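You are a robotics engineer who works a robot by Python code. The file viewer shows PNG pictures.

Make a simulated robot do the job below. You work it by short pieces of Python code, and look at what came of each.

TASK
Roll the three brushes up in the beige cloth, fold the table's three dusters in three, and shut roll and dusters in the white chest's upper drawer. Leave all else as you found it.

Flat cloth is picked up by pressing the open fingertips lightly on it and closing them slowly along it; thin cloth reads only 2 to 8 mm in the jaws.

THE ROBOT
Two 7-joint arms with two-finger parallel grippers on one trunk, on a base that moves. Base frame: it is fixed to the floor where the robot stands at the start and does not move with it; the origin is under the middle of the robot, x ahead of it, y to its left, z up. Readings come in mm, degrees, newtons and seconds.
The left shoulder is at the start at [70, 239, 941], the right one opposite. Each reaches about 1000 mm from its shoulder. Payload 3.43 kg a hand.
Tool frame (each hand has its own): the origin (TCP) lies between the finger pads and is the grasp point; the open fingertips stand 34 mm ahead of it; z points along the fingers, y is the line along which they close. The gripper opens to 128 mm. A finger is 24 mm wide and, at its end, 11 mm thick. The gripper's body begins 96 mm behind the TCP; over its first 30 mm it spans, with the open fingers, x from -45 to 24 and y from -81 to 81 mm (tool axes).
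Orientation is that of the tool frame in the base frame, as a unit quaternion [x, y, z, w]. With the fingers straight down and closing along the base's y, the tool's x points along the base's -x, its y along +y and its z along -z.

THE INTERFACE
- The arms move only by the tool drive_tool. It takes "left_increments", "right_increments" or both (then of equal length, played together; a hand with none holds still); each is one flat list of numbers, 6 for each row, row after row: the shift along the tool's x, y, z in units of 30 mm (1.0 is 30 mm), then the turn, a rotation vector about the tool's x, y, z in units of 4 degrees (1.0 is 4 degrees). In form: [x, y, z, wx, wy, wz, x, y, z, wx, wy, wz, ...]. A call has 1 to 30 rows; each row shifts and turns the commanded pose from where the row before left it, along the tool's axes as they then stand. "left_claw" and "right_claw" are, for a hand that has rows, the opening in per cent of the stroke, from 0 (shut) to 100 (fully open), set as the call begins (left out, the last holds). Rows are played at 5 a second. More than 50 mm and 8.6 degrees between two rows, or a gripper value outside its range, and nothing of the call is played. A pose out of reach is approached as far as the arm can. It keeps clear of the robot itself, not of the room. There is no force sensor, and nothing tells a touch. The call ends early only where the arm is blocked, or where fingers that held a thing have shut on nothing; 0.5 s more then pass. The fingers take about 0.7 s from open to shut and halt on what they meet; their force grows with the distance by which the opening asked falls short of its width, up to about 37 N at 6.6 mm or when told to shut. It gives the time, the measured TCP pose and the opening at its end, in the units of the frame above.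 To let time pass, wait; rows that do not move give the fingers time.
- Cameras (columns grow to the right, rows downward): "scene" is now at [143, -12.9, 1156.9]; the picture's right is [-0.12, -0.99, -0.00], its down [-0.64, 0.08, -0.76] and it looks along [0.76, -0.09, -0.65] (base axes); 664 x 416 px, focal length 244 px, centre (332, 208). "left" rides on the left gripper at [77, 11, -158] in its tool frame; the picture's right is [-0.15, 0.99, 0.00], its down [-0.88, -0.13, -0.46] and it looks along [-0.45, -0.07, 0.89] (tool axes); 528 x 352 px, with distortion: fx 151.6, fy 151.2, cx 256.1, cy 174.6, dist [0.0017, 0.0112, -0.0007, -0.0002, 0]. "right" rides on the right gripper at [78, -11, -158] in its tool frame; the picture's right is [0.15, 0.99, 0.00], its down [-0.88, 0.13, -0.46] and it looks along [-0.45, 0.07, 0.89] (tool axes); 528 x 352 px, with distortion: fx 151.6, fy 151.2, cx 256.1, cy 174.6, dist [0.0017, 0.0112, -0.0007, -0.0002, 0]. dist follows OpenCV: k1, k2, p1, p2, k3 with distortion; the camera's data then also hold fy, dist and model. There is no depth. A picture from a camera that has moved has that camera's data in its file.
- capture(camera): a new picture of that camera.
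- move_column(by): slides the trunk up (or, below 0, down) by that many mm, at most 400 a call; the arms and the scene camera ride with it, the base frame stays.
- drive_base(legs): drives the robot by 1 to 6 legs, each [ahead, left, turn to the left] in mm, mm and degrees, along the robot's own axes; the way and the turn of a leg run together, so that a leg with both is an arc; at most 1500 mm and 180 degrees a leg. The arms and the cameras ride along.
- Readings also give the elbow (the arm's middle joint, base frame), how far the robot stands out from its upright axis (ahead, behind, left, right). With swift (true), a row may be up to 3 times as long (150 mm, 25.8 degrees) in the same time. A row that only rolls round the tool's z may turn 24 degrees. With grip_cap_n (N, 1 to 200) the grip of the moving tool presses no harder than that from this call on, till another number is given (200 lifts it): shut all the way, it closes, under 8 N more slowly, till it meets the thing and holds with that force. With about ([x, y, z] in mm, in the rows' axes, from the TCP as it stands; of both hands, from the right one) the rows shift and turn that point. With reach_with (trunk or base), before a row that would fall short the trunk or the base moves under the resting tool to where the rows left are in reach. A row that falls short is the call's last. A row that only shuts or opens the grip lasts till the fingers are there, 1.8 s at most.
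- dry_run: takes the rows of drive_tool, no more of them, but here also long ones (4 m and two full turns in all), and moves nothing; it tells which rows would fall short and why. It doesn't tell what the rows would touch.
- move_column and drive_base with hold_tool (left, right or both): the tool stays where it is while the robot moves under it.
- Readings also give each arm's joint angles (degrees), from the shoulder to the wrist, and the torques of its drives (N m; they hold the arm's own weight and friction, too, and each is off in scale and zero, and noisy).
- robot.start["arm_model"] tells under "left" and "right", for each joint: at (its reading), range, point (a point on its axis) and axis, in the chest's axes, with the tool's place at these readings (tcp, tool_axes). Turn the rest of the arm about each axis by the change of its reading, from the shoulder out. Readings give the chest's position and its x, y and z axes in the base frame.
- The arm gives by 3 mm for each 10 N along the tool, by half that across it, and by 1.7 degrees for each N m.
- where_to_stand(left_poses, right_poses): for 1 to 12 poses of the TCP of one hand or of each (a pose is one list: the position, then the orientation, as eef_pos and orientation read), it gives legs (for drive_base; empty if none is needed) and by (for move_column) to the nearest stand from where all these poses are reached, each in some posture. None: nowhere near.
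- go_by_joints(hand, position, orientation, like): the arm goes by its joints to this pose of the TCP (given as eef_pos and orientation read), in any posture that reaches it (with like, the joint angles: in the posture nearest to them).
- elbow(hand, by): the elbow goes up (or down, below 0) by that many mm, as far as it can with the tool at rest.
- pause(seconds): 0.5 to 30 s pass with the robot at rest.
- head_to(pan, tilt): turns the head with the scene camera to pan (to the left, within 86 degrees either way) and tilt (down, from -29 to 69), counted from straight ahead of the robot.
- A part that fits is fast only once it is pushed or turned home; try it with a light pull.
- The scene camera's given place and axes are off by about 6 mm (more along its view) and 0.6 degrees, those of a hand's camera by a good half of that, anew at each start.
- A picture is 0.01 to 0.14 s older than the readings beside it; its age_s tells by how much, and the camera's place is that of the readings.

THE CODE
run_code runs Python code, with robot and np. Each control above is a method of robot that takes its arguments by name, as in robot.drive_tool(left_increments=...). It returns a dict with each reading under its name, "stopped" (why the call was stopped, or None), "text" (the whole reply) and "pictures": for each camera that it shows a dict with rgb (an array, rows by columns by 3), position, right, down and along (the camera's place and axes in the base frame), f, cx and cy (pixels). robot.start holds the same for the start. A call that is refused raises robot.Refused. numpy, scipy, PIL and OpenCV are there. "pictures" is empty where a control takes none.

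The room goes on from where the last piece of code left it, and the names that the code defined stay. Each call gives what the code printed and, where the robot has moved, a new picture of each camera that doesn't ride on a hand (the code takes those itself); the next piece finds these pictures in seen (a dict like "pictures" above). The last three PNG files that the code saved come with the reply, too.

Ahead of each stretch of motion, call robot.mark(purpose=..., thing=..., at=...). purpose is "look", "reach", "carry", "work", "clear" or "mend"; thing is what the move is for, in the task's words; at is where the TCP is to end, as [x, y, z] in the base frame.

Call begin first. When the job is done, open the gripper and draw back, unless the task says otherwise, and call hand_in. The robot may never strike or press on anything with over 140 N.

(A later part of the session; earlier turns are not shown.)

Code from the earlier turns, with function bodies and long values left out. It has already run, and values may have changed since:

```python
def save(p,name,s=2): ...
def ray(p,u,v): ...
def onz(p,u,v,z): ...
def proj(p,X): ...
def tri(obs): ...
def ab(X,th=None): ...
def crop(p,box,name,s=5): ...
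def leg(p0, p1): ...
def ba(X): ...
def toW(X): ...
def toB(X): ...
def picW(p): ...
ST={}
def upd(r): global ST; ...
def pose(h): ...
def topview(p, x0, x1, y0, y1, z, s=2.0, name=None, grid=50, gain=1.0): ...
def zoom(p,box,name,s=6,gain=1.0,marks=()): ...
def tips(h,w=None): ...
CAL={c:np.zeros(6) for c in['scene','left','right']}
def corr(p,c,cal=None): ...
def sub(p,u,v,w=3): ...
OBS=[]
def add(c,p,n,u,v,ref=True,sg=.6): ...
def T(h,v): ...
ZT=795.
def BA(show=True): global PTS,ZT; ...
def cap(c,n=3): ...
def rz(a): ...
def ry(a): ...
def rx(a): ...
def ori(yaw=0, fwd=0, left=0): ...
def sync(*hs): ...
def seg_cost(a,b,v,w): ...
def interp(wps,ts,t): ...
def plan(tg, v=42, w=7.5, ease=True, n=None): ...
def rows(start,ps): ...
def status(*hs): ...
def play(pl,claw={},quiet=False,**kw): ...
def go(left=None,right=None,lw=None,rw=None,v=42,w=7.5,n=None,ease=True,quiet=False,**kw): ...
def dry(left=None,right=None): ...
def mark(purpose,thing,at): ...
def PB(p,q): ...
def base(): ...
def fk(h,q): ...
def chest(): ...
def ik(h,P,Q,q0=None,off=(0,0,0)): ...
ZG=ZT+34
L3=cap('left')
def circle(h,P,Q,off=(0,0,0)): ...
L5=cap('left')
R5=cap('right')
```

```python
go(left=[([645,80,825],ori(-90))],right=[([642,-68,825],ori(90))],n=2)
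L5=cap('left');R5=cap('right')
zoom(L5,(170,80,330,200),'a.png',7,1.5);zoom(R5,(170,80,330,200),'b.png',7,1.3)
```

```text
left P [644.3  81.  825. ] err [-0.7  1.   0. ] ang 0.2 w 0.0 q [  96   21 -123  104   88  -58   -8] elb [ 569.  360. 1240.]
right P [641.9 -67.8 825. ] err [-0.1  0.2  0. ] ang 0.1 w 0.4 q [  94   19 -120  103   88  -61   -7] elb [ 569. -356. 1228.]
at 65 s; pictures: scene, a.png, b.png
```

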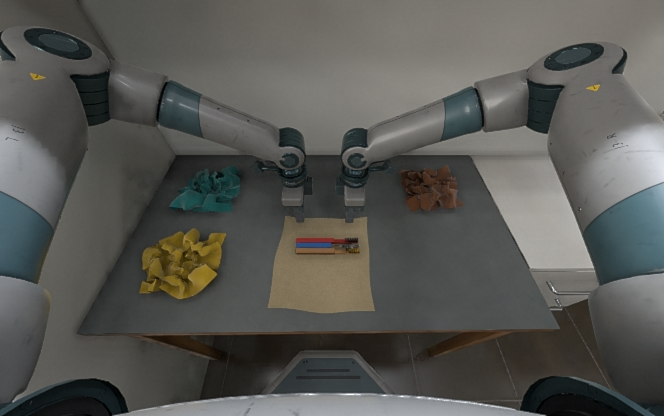

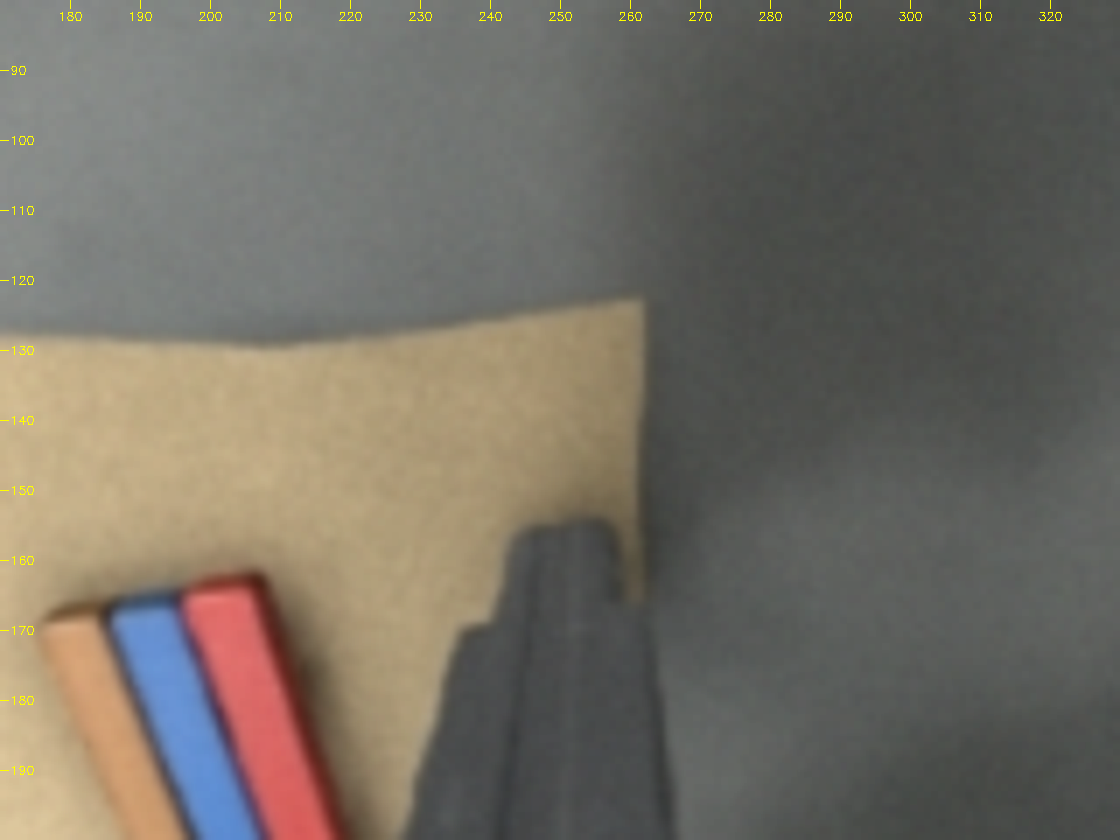

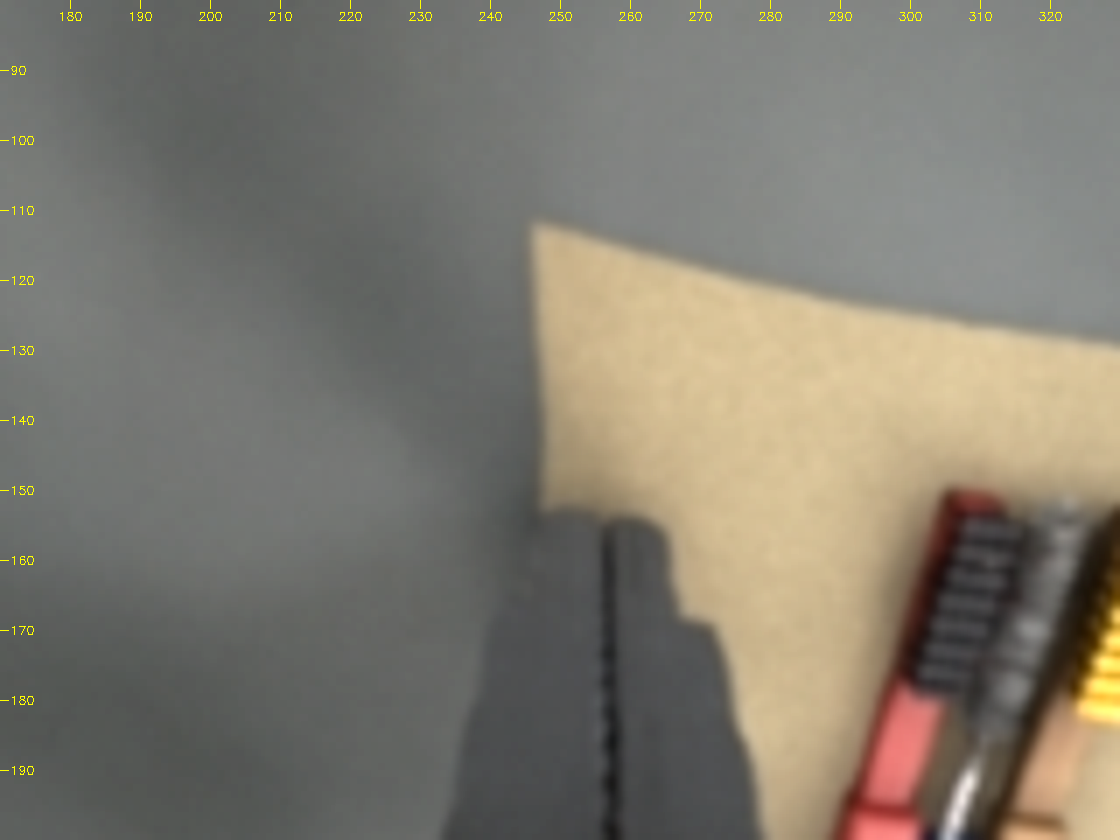

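```python
add('left',L5,'c2',261.9,122.6);add('right',R5,'c3',246,111.3)
add('left',L3,'c1',356/2,84/2)
print(OBS[-3][3:5],OBS[-2][3:5],OBS[-1][3:5])
save(L5,'a.png');save(R5,'b.png')
BA()
```

```text
(np.float32(261.87265), np.float32(123.15734)) (np.float32(246.25703), np.float32(112.25644)) (np.float32(177.90717), np.float32(41.926804))
{'scene': array([ 0.26, -0.6 ,  7.3 , -0.77,  0.64,  0.04]), 'left': array([ 3.08, -2.8 , -8.65, -0.32,  0.31,  0.22]), 'right': array([ 1.13, -1.31,  5.78, -0.06,  0.09,  0.44])}
ZT 776.9410669953148 1.7536613712263147
{'br': array([486.3, 226.8, 784. ]), 'c1': array([383.9, 144.2, 777.6]), 'c2': array([664.2, 134. , 779.5]), 'c3': array([ 660.8, -126.2,  779.1]), 'c4': array([ 378.1, -118.9,  779.4]), 'ch': array([ 486.5, -955.7,  774.9]), 'tFL': array([342.4, 577.7, 776.9]), 'tFR': array([ 339.2, -549.3,  776.7]), 'yc': array([602.8, 297.4, 782.6])}
[-0.5 -0.5  0.1  0.3 -0.1 -0.1  0.3  0.1 -0.1 -0.2  0.   0.   0.9  3.1  0.2 -0.1  0.8  0.2 -0.2  0.2 -0.7  1.2  0.4 -0.3  0.2 -0.2  0.2 -0.5  0.3
 -0.2 -0.4  0.7 -0.7  0.9  0.6  0.   0.1  0.1  0.   0.1 -0.3  0.3  0.1  0.2 -0.4  0.2 -0.2 -0.9  1.2  0.5 -0.1  0.2  0.2  0.2  2.8  2.6  0.9  0.
  0.1 -0.1 -0.7 -2.3 -0.  -0.3 -1.  -8.8 -0.5  0.4  2.1 -0.  -1.3 -0.2  0.5  1.2  0.9 -0.1 -0.9 -0.3 -0.2  0.2  0.2 -0.1]
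at 65 s; pictures: a.png, b.png
```

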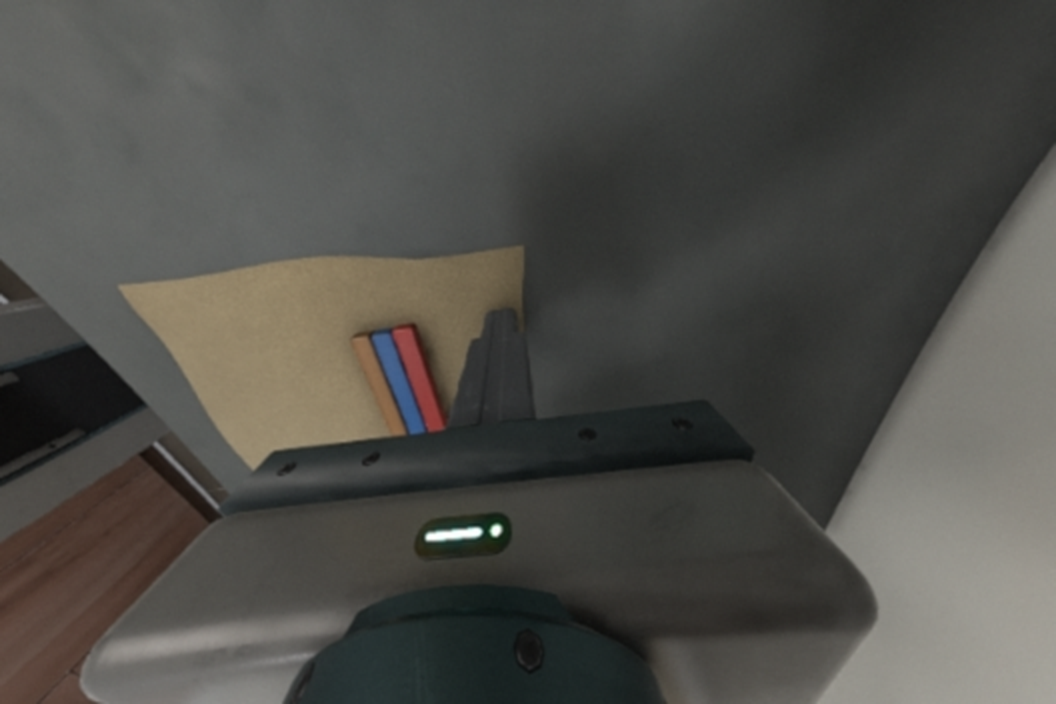

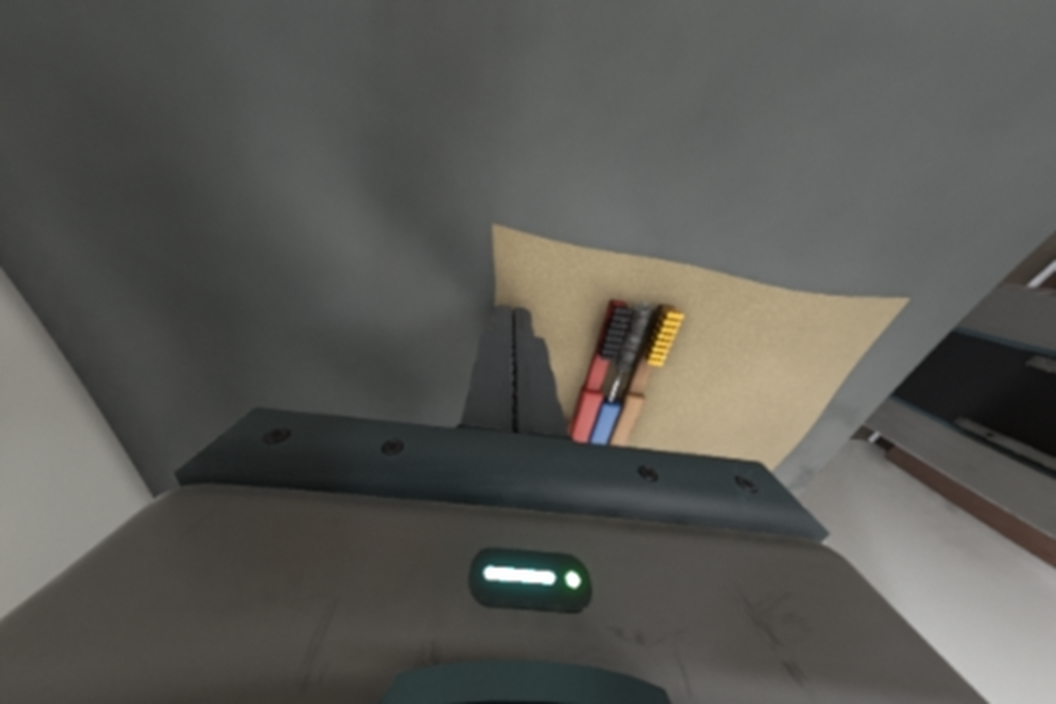

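```python
del OBS[-3:]
BA(False);print(ZT,CAL)
L5=corr(L5,'left');R5=corr(R5,'right')
ZC=815.2
print(onz(L5,261.9,123,780),onz(R5,246.3,112.2,780),onz(L5,59.5,143,780),onz(R5,455,149,780))
mark('mend','beige cloth, far corners',[648,100,ZC])
go(left=[([648,100,832],ori(-175)),([648,100,ZC-2.7],ori(-180))],right=[([645,-92,832],ori(175)),([645,-92,ZC-3],ori(180))],lw=46,rw=46,w=8.2)
L6=cap('left');R6=cap('right')
zoom(L6,(170,80,330,200),'a.png',7,1.5);zoom(R6,(170,80,330,200),'b.png',7,1.3)
```

```text
776.5427278428394 {'scene': array([ 1.5,  1.5,  7.9, -0.7,  0.6, -0.2]), 'left': array([ 5.5, -1.1, -4. , -0. , -0. ,  0. ]), 'right': array([ 0.1, -0.9,  7. , -0. ,  0.2,  0.3])}
[665.2 130.4 780. ] [ 661.4 -125.3  780. ] [392.6 143.7 780. ] [ 384.7 -117.1  780. ]
left P [647.1  99.9 815.6] err [-0.9 -0.1  3.1] ang 0.0 w 45.8 q [  96   22 -124  104   88  -58  -99] elb [ 565.  374. 1236.]
right P [644.6 -92.2 814.9] err [-0.4 -0.2  2.7] ang 0.3 w 46.4 q [  94   21 -122  103   87  -59  -98] elb [ 564. -372. 1227.]
at 68 s; pictures: scene, a.png, b.png
```

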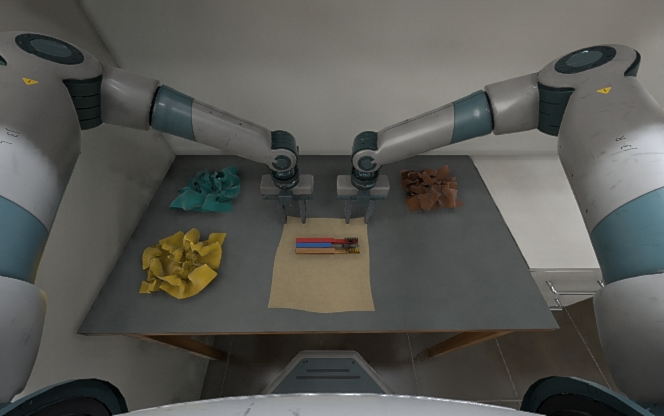

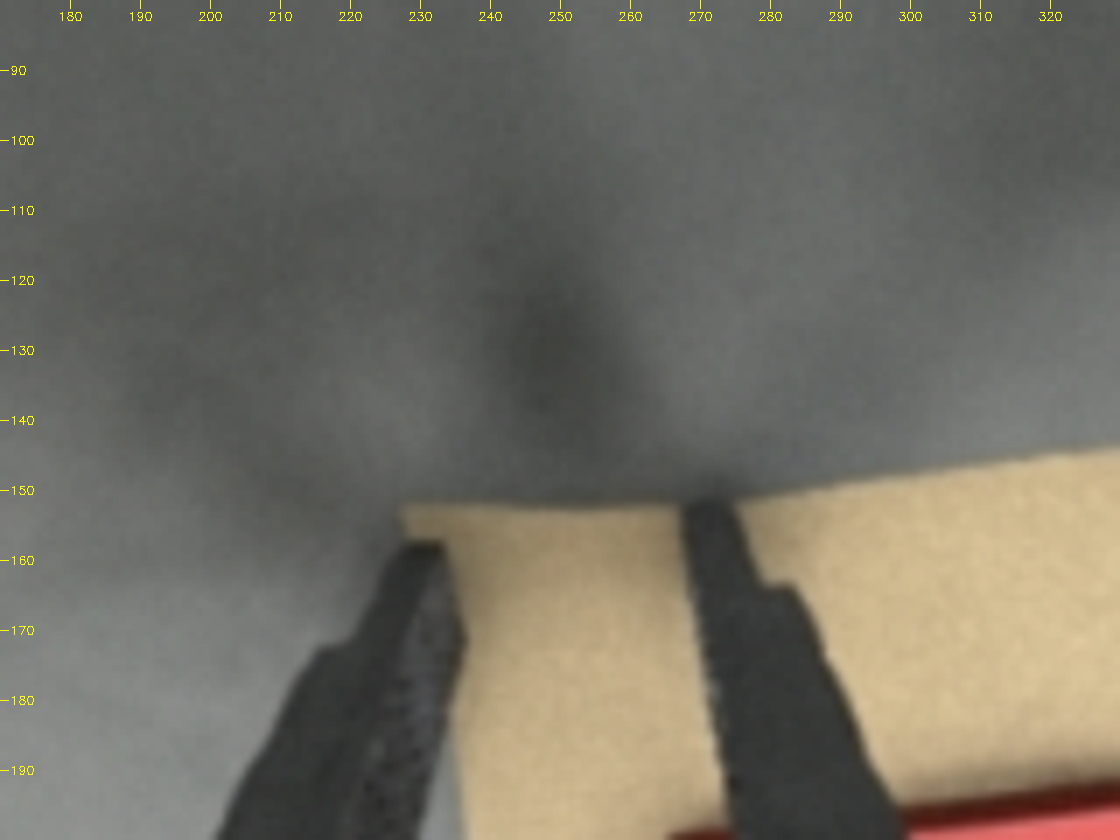

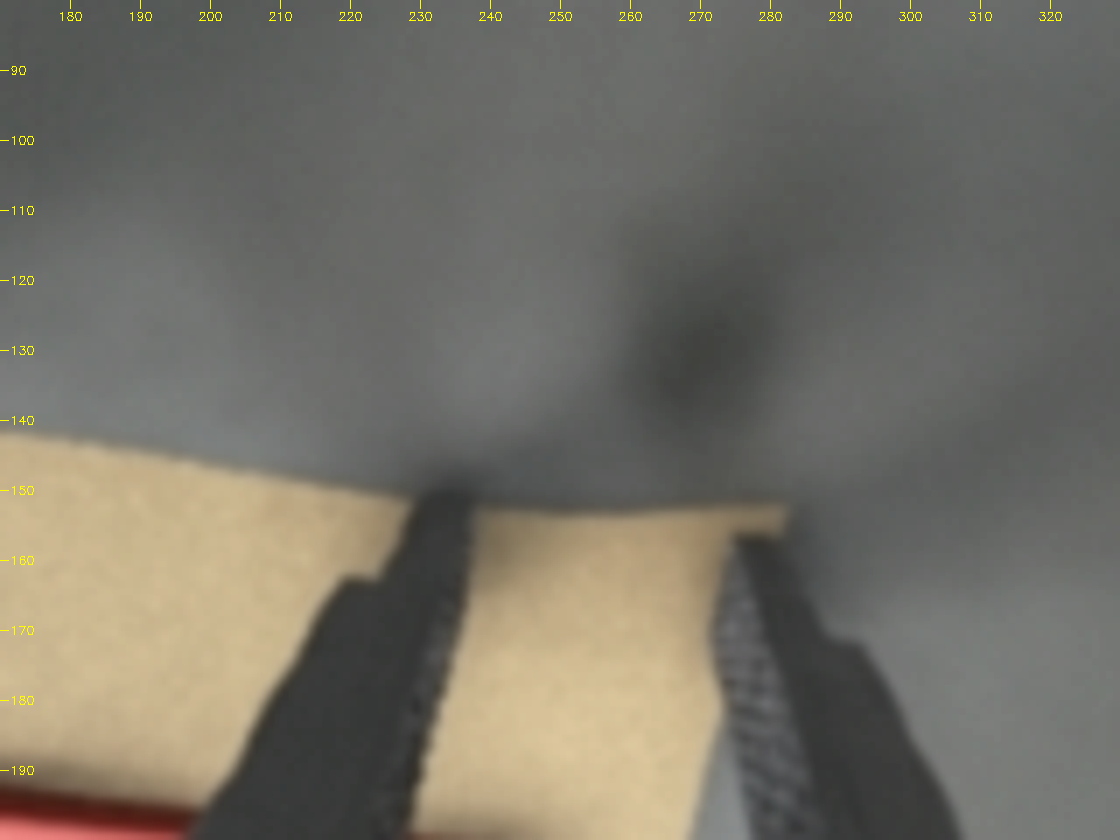

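```python
mark('work','beige cloth, far corners',[648,96,ZC])
go(left=[([648,97,ZC-2.7],ori(-180))],right=[([645,-89,ZC-3],ori(180))],lw=26,rw=26,grip_cap_n=15,n=1)
L6=cap('left');R6=cap('right')
zoom(L6,(170,80,330,200),'a.png',7,1.5);zoom(R6,(170,80,330,200),'b.png',7,1.3)
```

```text
left P [647.8  97.  815.5] err [-0.2  0.   3. ] ang 0.2 w 25.8 q [  96   22 -124  103   88  -58 -100] elb [ 566.  372. 1235.]
right P [644.9 -88.5 814.8] err [-0.1  0.5  2.6] ang 0.2 w 25.3 q [  94   21 -122  103   87  -59  -99] elb [ 565. -369. 1226.]
at 69 s; pictures: scene, a.png, b.png
```

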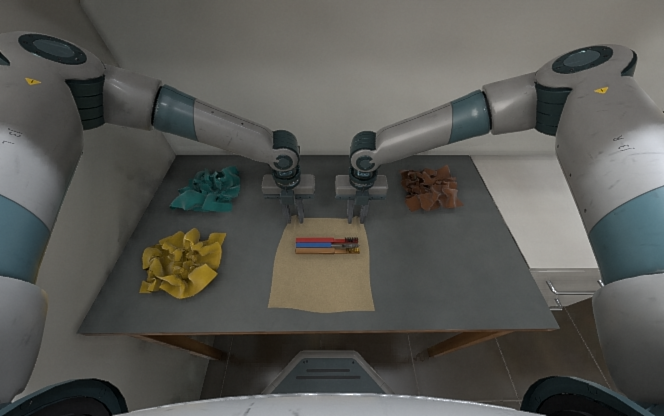

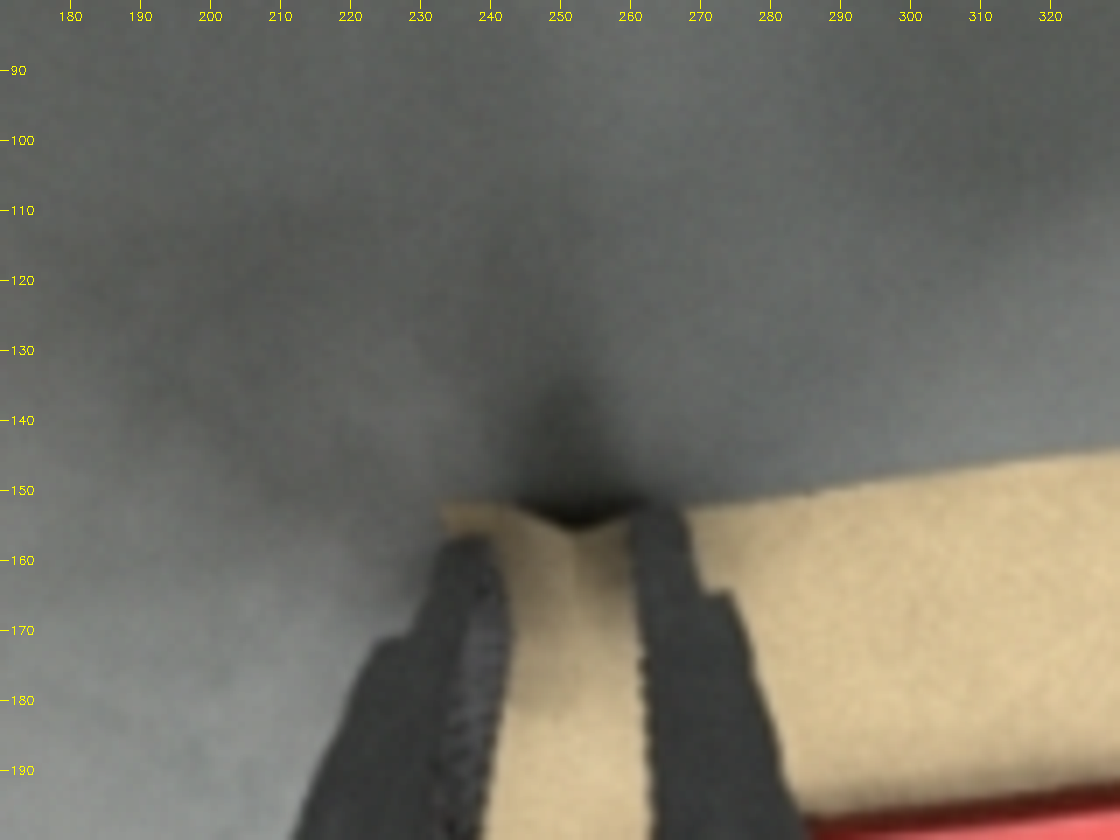

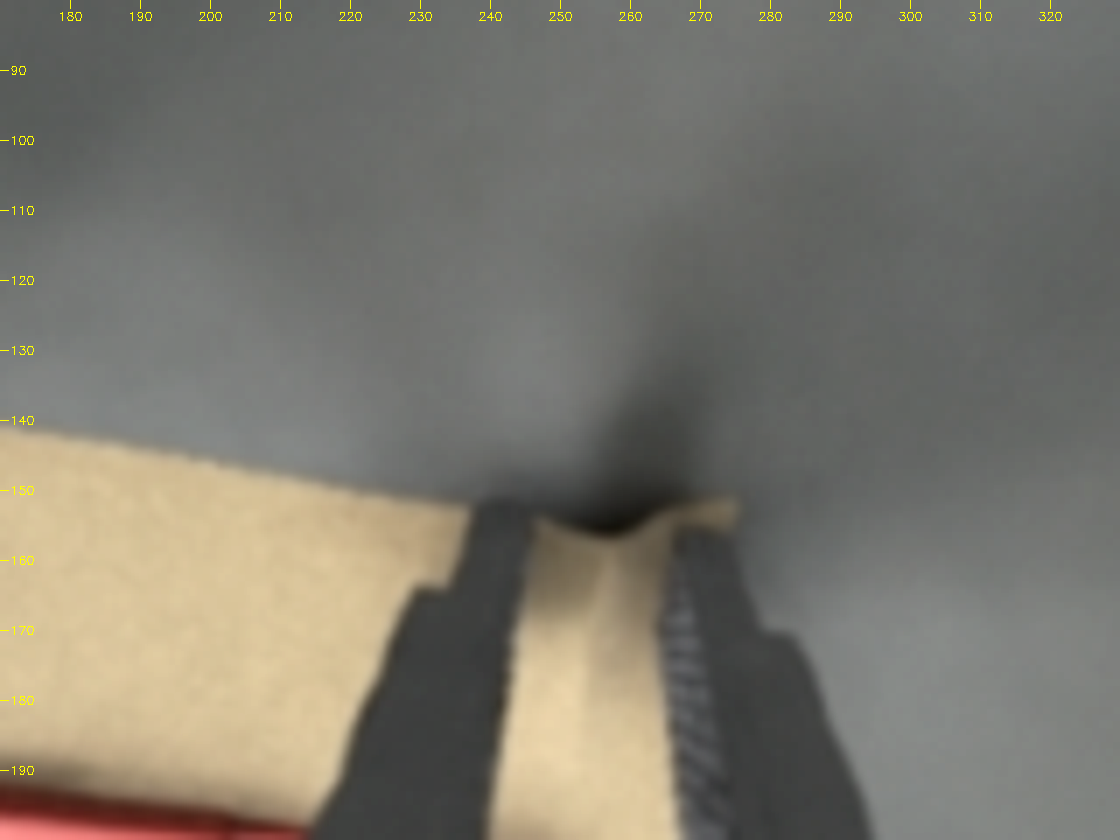

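```python
go(left=[([648,94,ZC-2.5],ori(-180))],right=[([645,-86,ZC-2.8],ori(180))],lw=0,rw=0,grip_cap_n=25,n=3)
def tp(tip,Q):return (np.array(tip,float)-Q.apply([0,0,34]),Q)
mark('work','beige cloth, flap over the brushes',[600,95,860])
go(left=[tp([640,94,800],ori(-180,8)),tp([615,96,826],ori(-180,25))],right=[tp([637,-86,800],ori(180,8)),tp([612,-88,826],ori(180,25))],v=20,w=6)
L6=cap('left');R6=cap('right')
save(L6,'a.png');save(R6,'b.png')
```

```text
left P [647.7  88.9 815.7] err [-0.3 -5.1  3. ] ang 1.0 w 2.1 q [  96   22 -124  104   87  -57  -99] elb [ 566.  369. 1233.]
right P [644.7 -80.7 815. ] err [-0.3  5.3  2.6] ang 1.1 w 2.1 q [  94   20 -122  103   87  -59  -98] elb [ 566. -367. 1224.]
left P [600.3  89.6 858.2] err [-0.3 -6.4  1.4] ang 1.7 w 2.2 q [ 100   22 -127  130   48  -68  -59] elb [ 563.  374. 1256.]
right P [597.6 -81.4 858. ] err [-0.   6.6  1.2] ang 1.9 w 2.2 q [  98   21 -124  130   48  -71  -59] elb [ 563. -372. 1244.]
at 72 s; pictures: scene, a.png, b.png
```

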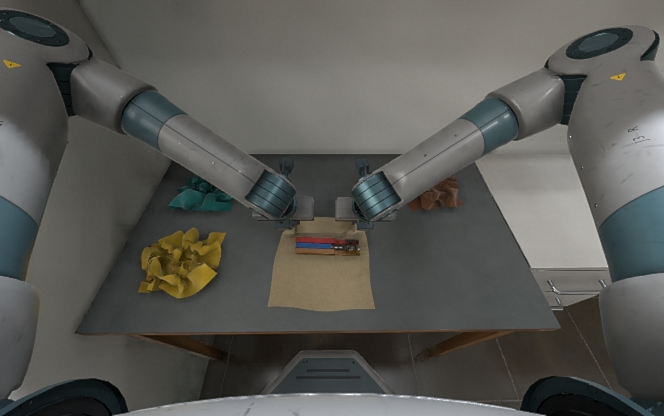

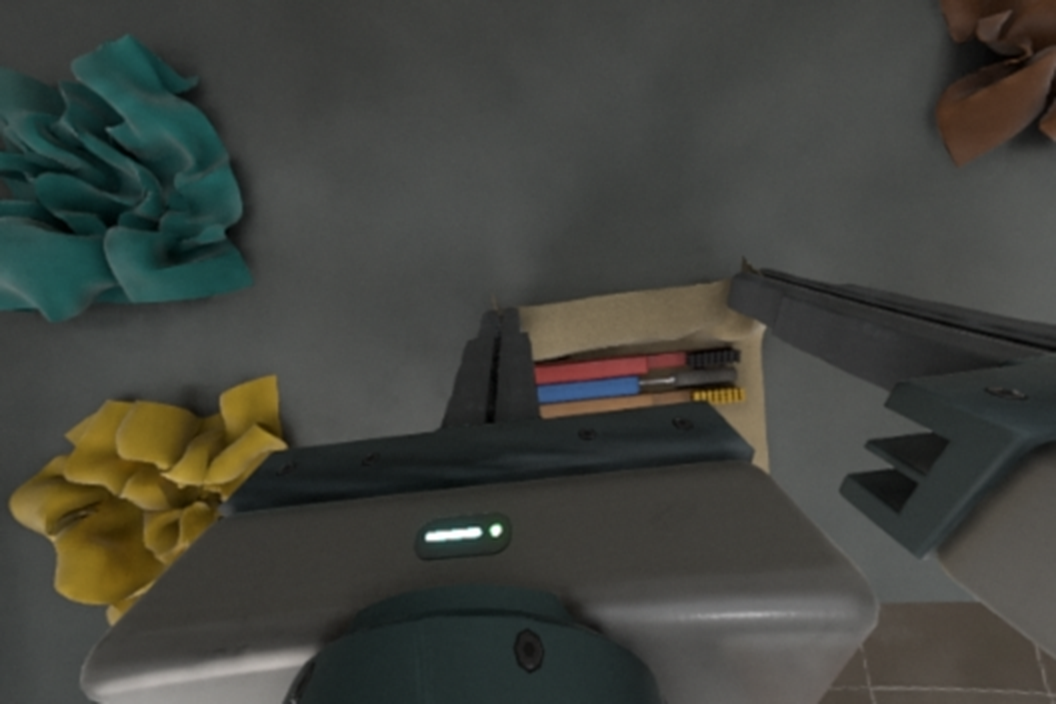

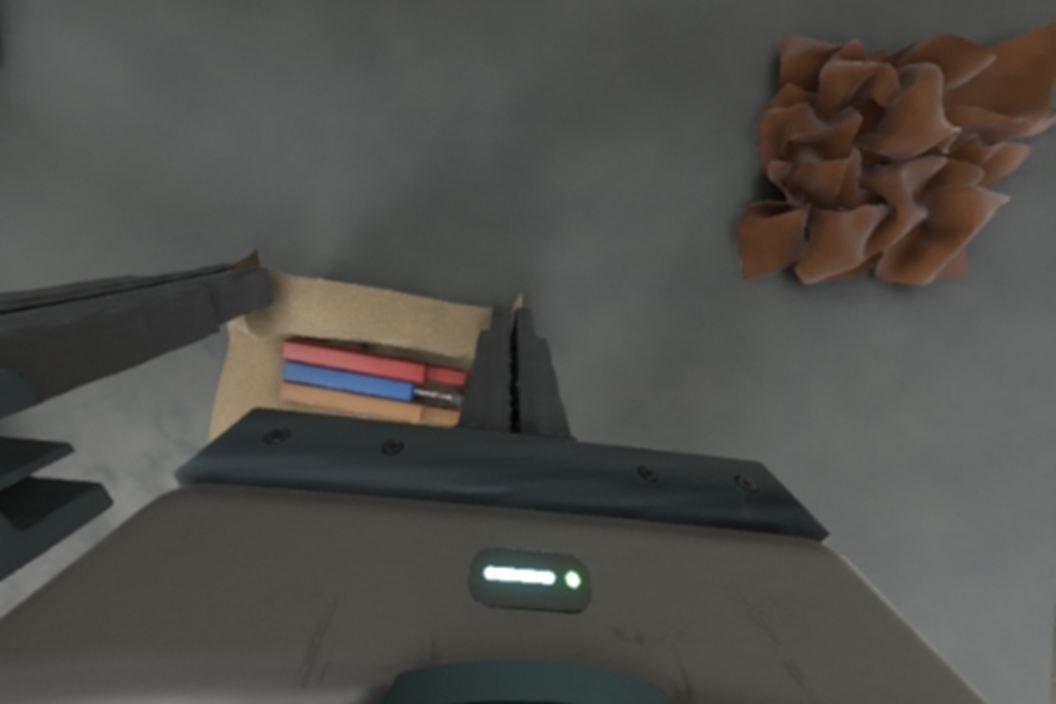

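```python
def corner(x,y,z,th,yaw):
    Q=ori(yaw,th);return tp([x+12*np.cos(np.radians(th)),y,z+12*np.sin(np.radians(th))],Q)
Lp=[corner(580,87,829,40,-180),corner(556,87,822,58,-180),corner(540,87,806,72,-180)]
Rp=[corner(577,-80,829,40,180),corner(554,-80,823,58,180),corner(539,-80,808,72,180)]
dry(Lp,Rp)
for off in [(0,0,0),(-100,0,0),(-150,0,0),(-150,0,-100),(-150,0,50)]:
    print(off)
    for h,(P,Q) in [('left',Lp[-1]),('left',tp([565,45,835],ori(-90,80,-20))),('left',tp([565,45,820],ori(-90,-10,-20)))]:
        q,e,pts=ik(h,np.array(P),Q,off=off);print(h,P,q,round(e,1),pts[3],pts[5])
```

```text
every row is in reach
(0, 0, 0)
left [511.4  87.  827.9] [  37.5   27.6 -106.7  134.7  -44.6 -112.   -90.4] 0.0 [392.8 407.9 888.5] [286.9  86.9 900.9]
left [533.5  56.6 840.5] [  53.2   30.9 -124.1  132.5  -49.4  -96.1   14.4] 0.0 [455.5 433.3 963.7] [315.1 137.3 879.1]
left [570.5  56.6 851.5] [  88.3   33.4 -110.4  113.4   94.7  -53.2  -13. ] 0.0 [ 534.9  447.  1184. ] [ 609.1  137.3 1069.9]
(-100, 0, 0)
left [511.4  87.  827.9] [  67.5   20.6 -127.4  126.5  -17.1 -112.   -60.2] 0.0 [ 431.6  363.3 1031.7] [286.9  86.9 900.8]
left [533.5  56.6 840.5] [  59.1   33.2 -116.9  123.4  -40.6  -82.1   19.7] 0.0 [ 374.5  446.9 1001.7] [315.1 137.3 879.1]
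left [570.5  56.6 851.5] [  84.8   29.4 -103.5   93.6  103.4  -61.   -29.8] 0.0 [ 447.3  419.2 1163.6] [ 609.1  137.3 1069.9]
(-150, 0, 0)
left [511.4  87.  827.9] [  82.4   10.9 -142.2  121.1   -1.9 -106.5  -39.6] 0.0 [ 427.3  297.8 1125. ] [286.9  86.9 900.8]
left [533.5  56.6 840.5] [  60.8   33.4 -113.3  117.5  -37.7  -74.8   21.4] 0.0 [ 331.1  447.6 1012.9] [315.1 137.3 879. ]
left [570.5  56.6 851.5] [ 82.6  26.  -99.4  82.  105.5 -65.9 -37.5] 0.0 [ 405.7  395.5 1150. ] [ 609.1  137.3 1069.9]
(-150, 0, -100)
left [511.4  87.  827.9] [  93.1   13.2 -136.9  132.5    5.7 -108.4  -42.7] 0.0 [ 433.   313.  1105.7] [286.9  86.9 900.8]
left [533.5  56.6 840.5] [  64.9   36.8 -104.2  129.4  -26.7  -76.7    9.8] 0.0 [335.1 468.3 945.8] [315.1 137.3 879.1]
left [570.5  56.6 851.5] [ 91.3  27.3 -98.   85.6 111.2 -71.4 -34.3] 0.0 [ 406.1  404.7 1111. ] [ 609.1  137.3 1069.9]
(-150, 0, 50)
left [511.4  87.  827.9] [  77.1    9.9 -144.   114.2   -4.8 -104.5  -38.1] 0.0 [ 418.8  290.8 1136.4] [286.9  86.9 900.8]
left [533.5  56.6 840.5] [  59.7   30.4 -118.5  110.3  -41.5  -75.2   28.5] 0.0 [ 334.2  429.  1049.4] [315.1 137.3 879. ]
left [570.5  56.6 851.5] [ 78.   24.8 -99.5  78.6 103.1 -63.7 -39.9] 0.0 [ 403.1  387.  1168. ] [ 609.1  137.3 1069.9]
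at 72 s; pictures: scene
```

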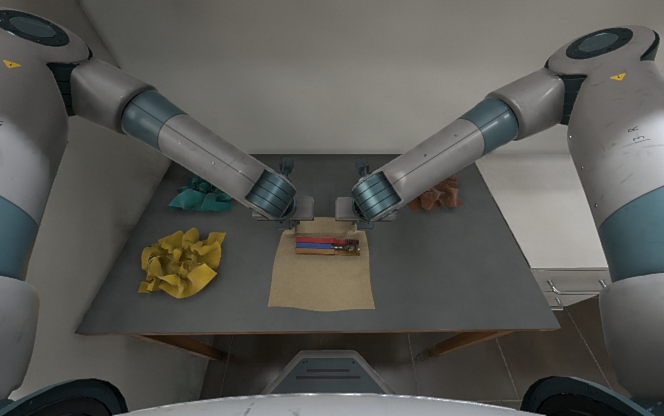

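```python
go(left=[corner(590,84,827,32,-180)],right=[corner(587,-78,827,32,180)],v=20,w=6)
r=upd(robot.drive_base(legs=[[-150,0,0]],hold_tool='both'));print(r['stopped'],base());status()
```

```text
left P [582.   84.6 862. ] err [-0.2  0.6 -0.2] ang 0.3 w 2.1 q [  97   19 -128  135   40  -79  -50] elb [ 572.  348. 1240.]
right P [579.4 -77.5 861.9] err [ 0.2  0.5 -0.3] ang 0.2 w 2.2 q [  96   17 -126  134   41  -81  -50] elb [ 572. -343. 1234.]
None [-66.4   2.5  -0.3]
left P [581.6  84.4 861.7] err [-0.5  0.4 -0.5] ang 0.3 w 2.1 q [  99   20 -128  111   48  -61  -70] elb [ 418.  358. 1260.]
right P [579.4 -78.  861.7] err [ 0.2 -0.  -0.5] ang 0.3 w 2.2 q [  99   19 -126  110   49  -62  -70] elb [ 418. -355. 1256.]
at 77 s; pictures: scene
```

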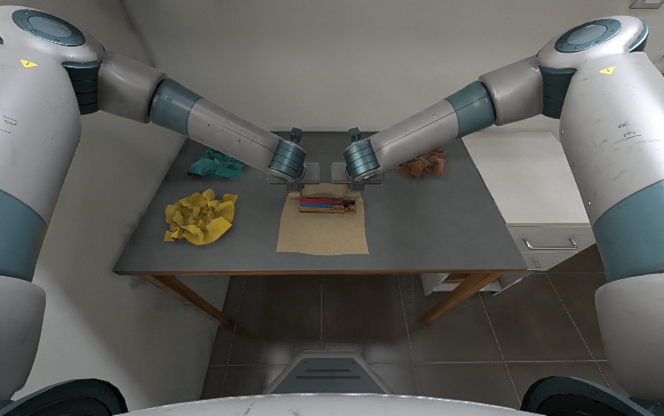

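```python
sync()
mark('work','beige cloth, flap over the brushes',[512,86,828])
go(left=[corner(574,86,828,45,-180),corner(554,86,820,60,-180),corner(541,86,806,74,-180)],
   right=[corner(572,-79,828,45,180),corner(553,-79,821,60,180),corner(541,-79,808,74,180)],v=20,w=6)
L6=cap('left');R6=cap('right')
save(L6,'a.png');save(R6,'b.png')
```

```text
left P [511.1  85.5 827.3] err [-0.5 -0.5  0.4] ang 0.4 w 2.1 q [  69   21 -126  120  -17 -105  -59] elb [ 384.  368. 1050.]
right P [511.6 -78.7 829.2] err [-0.1  0.3  0.3] ang 0.3 w 2.2 q [  71   19 -128  119  -15 -106  -58] elb [ 389. -356. 1057.]
at 80 s; pictures: scene, a.png, b.png
```

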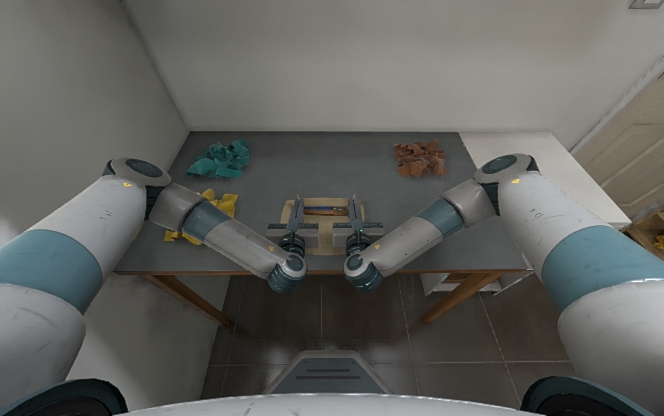

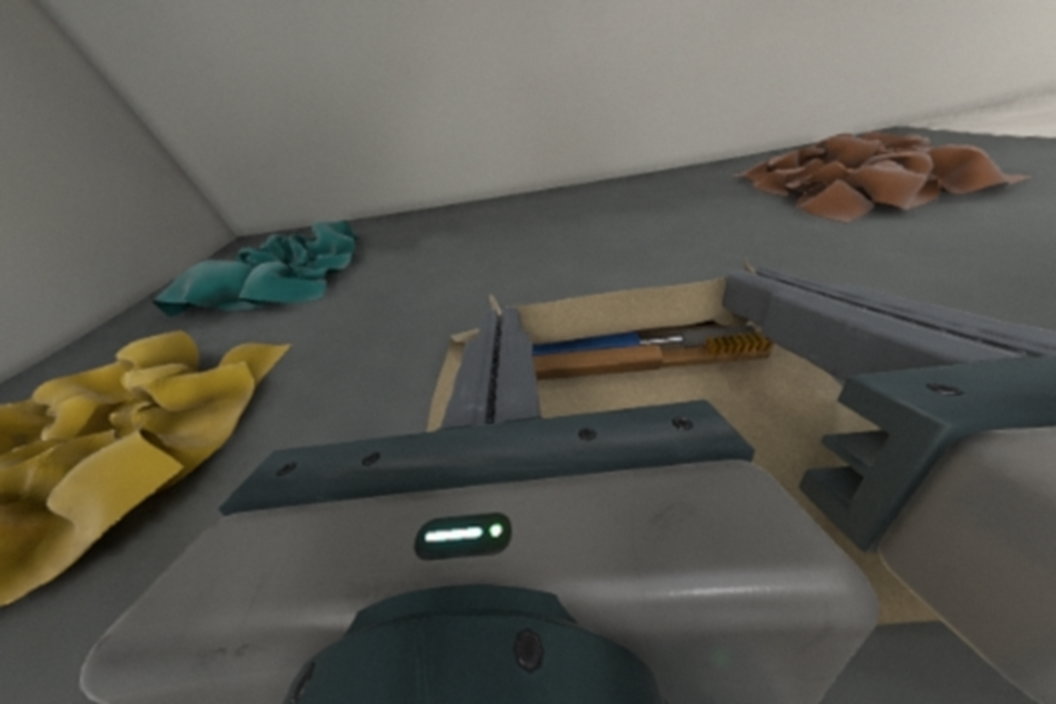

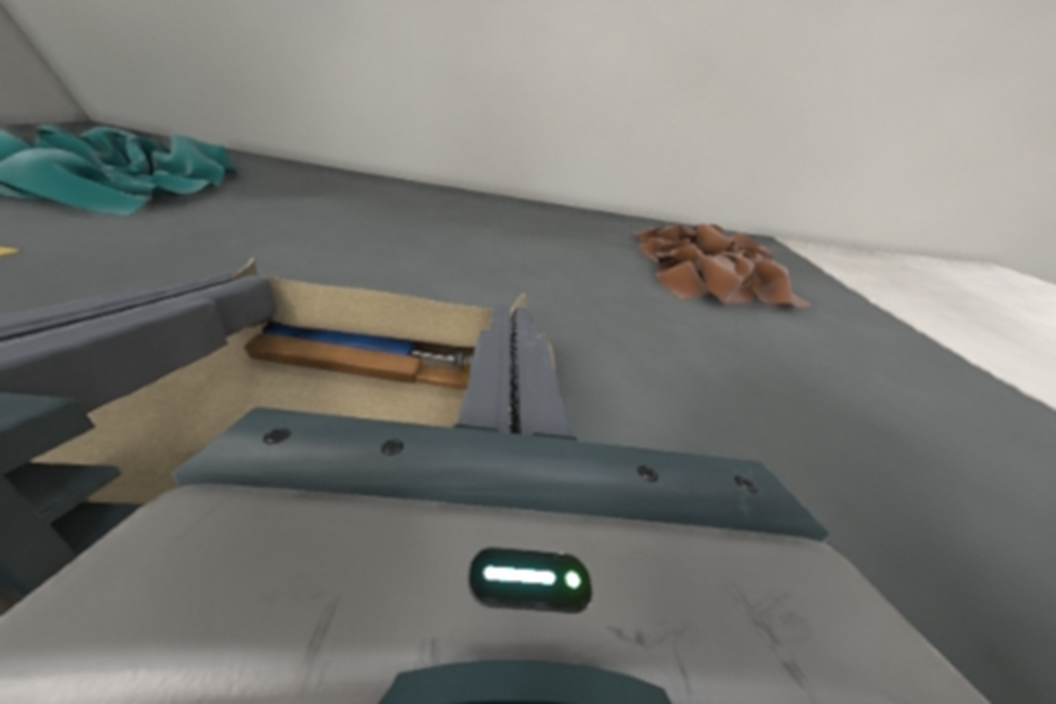

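```python
go(left=[corner(533,86,805,76,-180)],right=[corner(533,-79,807,76,180)],n=2,quiet=True)
mark('clear','beige cloth',[450,95,850])
go(lw=20,rw=20,quiet=True,grip_cap_n=200)
go(left=[corner(505,90,806,76,-180),corner(480,95,830,66,-175)],right=[corner(505,-83,808,76,180),corner(480,-88,830,66,175)],v=25)
L6=cap('left');R6=cap('right');S6=cap('scene')
zoom(L6,(180,100,420,240),'a.png',5,1.4);zoom(R6,(90,100,330,240),'b.png',5,1.2);zoom(S6,(260,170,390,260),'c.png',8,1.3)
```

```text
left P [453.3  95.3 855. ] err [-0.5  0.3  0.2] ang 0.1 w 20.1 q [  58   29 -110  133  -18 -108  -72] elb [335. 415. 998.]
right P [454.4 -87.3 854.1] err [ 0.6  0.7 -0.7] ang 0.2 w 20.2 q [  59   26 -111  132  -16 -108  -71] elb [ 341. -404. 1001.]
at 88 s; pictures: scene, a.png, b.png, c.png
```

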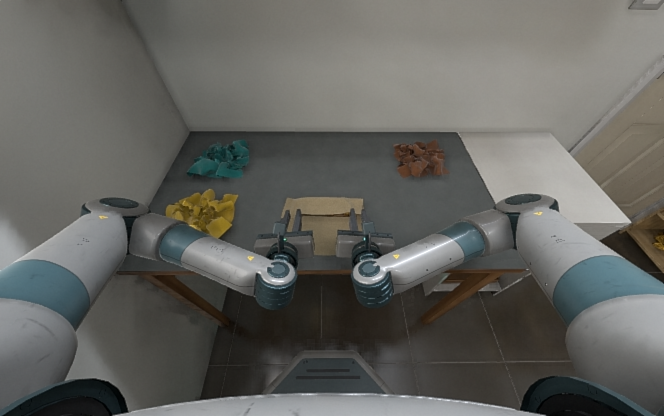

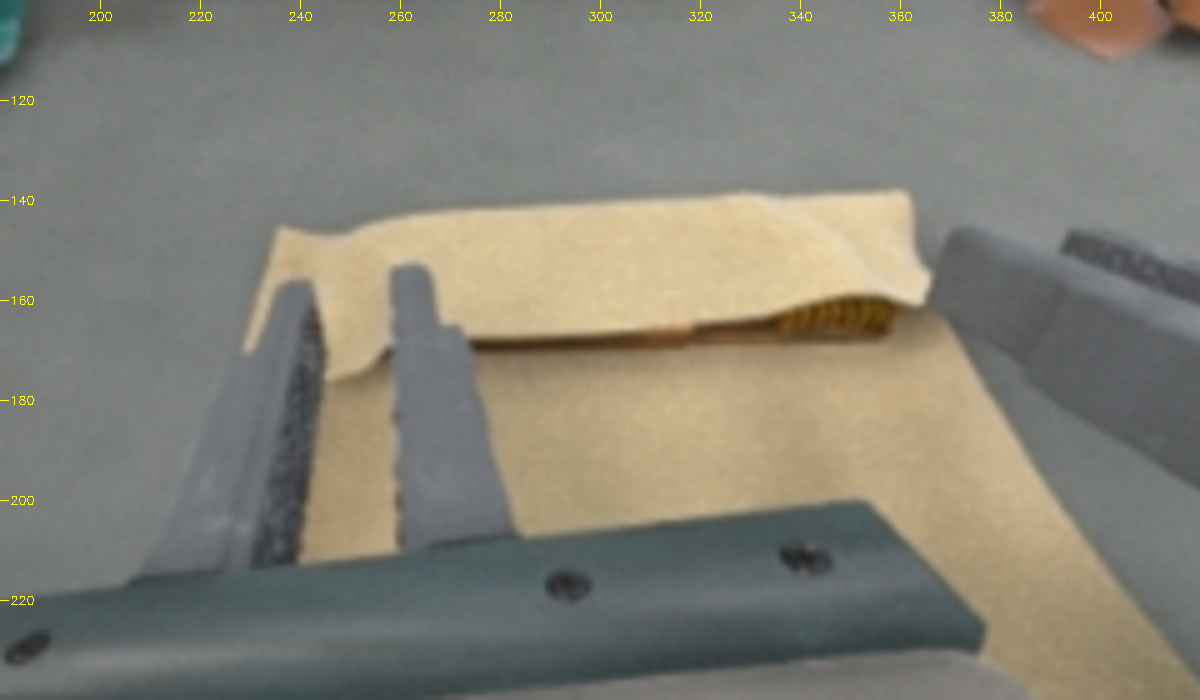

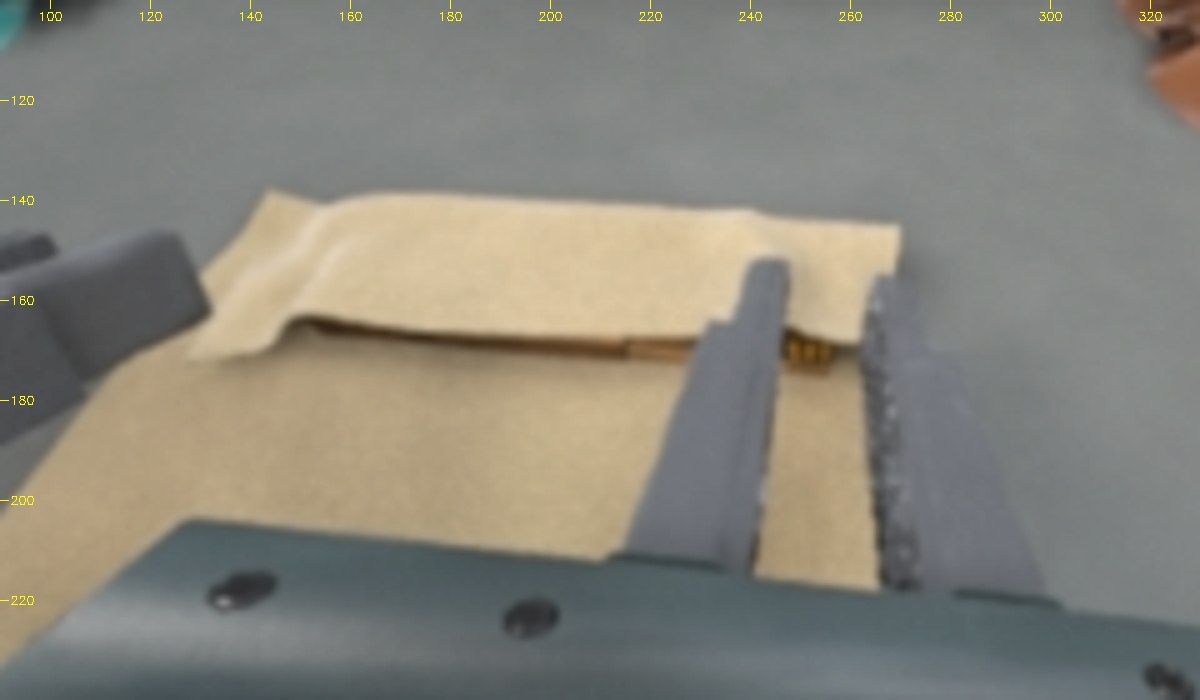

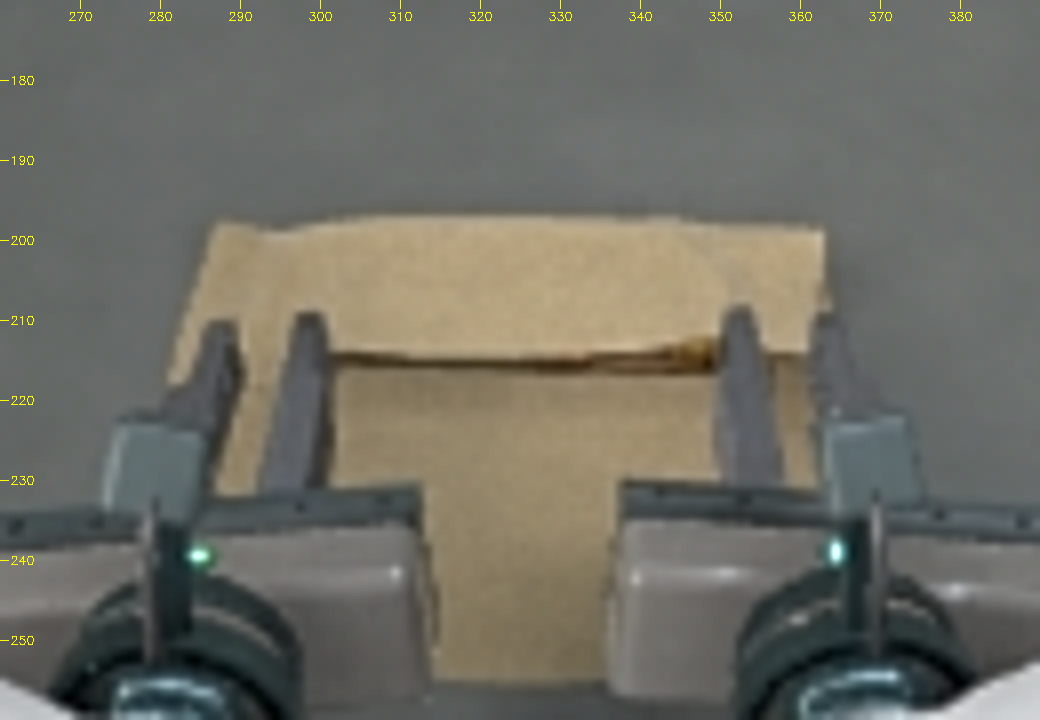

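```python
print('wood near bottom',onz(L6,317,169.8,781),onz(L6,358,167.5,781),onz(R6,216,171.8,781),onz(R6,255,175,781))
print('fold',onz(L6,290,141,794),onz(R6,200,140,794),onz(S6,325,197,794))
print('edge',tri([(L6,318,165.5),(R6,216,167.8)]))
def hq(h,th,sp=20):return ori(-90,th,-sp) if h=='left' else ori(90,th,sp)
for h,y in(('left',45),('right',-5)):
    for th in(0,-10,80,90):
        P,Q=tp([560,y,840],hq(h,th));q,e,pts=ik(h,P,Q,q0=[70,25,-110,110,20,-70,0]);print(h,th,q,round(e,1),pts[3],pts[5])
```

```text
wood near bottom [515.3 -16.7 781. ] [515.3 -89.1 781. ] [513.9 -21.7 781. ] [510.7 -89.2 781. ]
fold [584.5  22.  794. ] [580.7  18.9 794. ] [581.5   7.2 794. ]
edge (array([523. , -20.3, 782.4]), [array([0. , 0.5]), array([ 0. , -0.5])])
left 0 [ 72.   30.  -81.1  94.1  83.7 -73.2 -28.2] 0.0 [ 379.8  423.6 1097. ] [ 560.   137.3 1093.7]
left -10 [ 69.4  25.9 -74.9  83.8  90.3 -82.6 -33.7] 0.0 [ 386.5  396.1 1079.5] [ 604.1  137.3 1089.9]
left 80 [  59.5   33.7 -112.2  117.9  -38.1  -74.7   20.2] 0.0 [ 325.7  450.  1012.2] [310.1 137.3 884. ]
left 90 [  59.9   30.5 -119.   112.1  -49.8  -80.8   25.9] 0.0 [ 333.9  430.7 1006. ] [306.3 137.3 840. ]
right 0 [ 71.6  24.5 -80.6  91.6  82.  -73.8 -26. ] 0.0 [ 390.  -389.6 1091.9] [ 560.   -97.4 1093.7]
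right -10 [ 69.2  20.5 -74.4  81.1  88.6 -82.8 -31.9] 0.0 [ 394.2 -362.1 1075.4] [ 604.   -97.4 1089.8]
right 80 [  59.8   27.4 -112.1  115.5  -35.7  -77.3   19.2] 0.0 [ 339.8 -411.8 1004.7] [310.2 -97.4 884. ]
right 90 [  59.8   24.6 -118.5  109.7  -47.1  -82.6   24.4] 0.0 [ 344.7 -393.6  998.4] [306.3 -97.4 840. ]
at 88 s; pictures: none, as the robot has not moved
```

```python
mark('reach','brushes in the beige cloth',[553,37,865])
go(left=[tp([520,70,850],ori(-135,35,-4)),tp([553,30,826],hq('left',0,8))],
   right=[tp([520,-90,870],ori(135,30,12)),tp([560,-75,885],hq('right',-10,25))],lw=80,rw=50,w=8.2)
L6=cap('left');R6=cap('right');S6=cap('scene')
topview(L6,470,640,-140,160,793,4,'a.png',gain=1.3,grid=25);topview(R6,470,640,-140,160,793,4,'b.png',gain=1.2,grid=25);save(L6,'c.png')
```

```text
left P [552.6  35.1 860. ] err [-0.4  0.4  0.3] ang 0.2 w 80.1 q [  58   18  -59   93   63 -101  -27] elb [ 371.  342. 1006.]
right P [566.  -88.9 914.4] err [ 0.6  0.4 -0.9] ang 0.1 w 50.2 q [ 62  27 -56  88  86 -94 -35] elb [ 360. -413. 1042.]
at 92 s; pictures: scene, a.png, b.png, c.png
```

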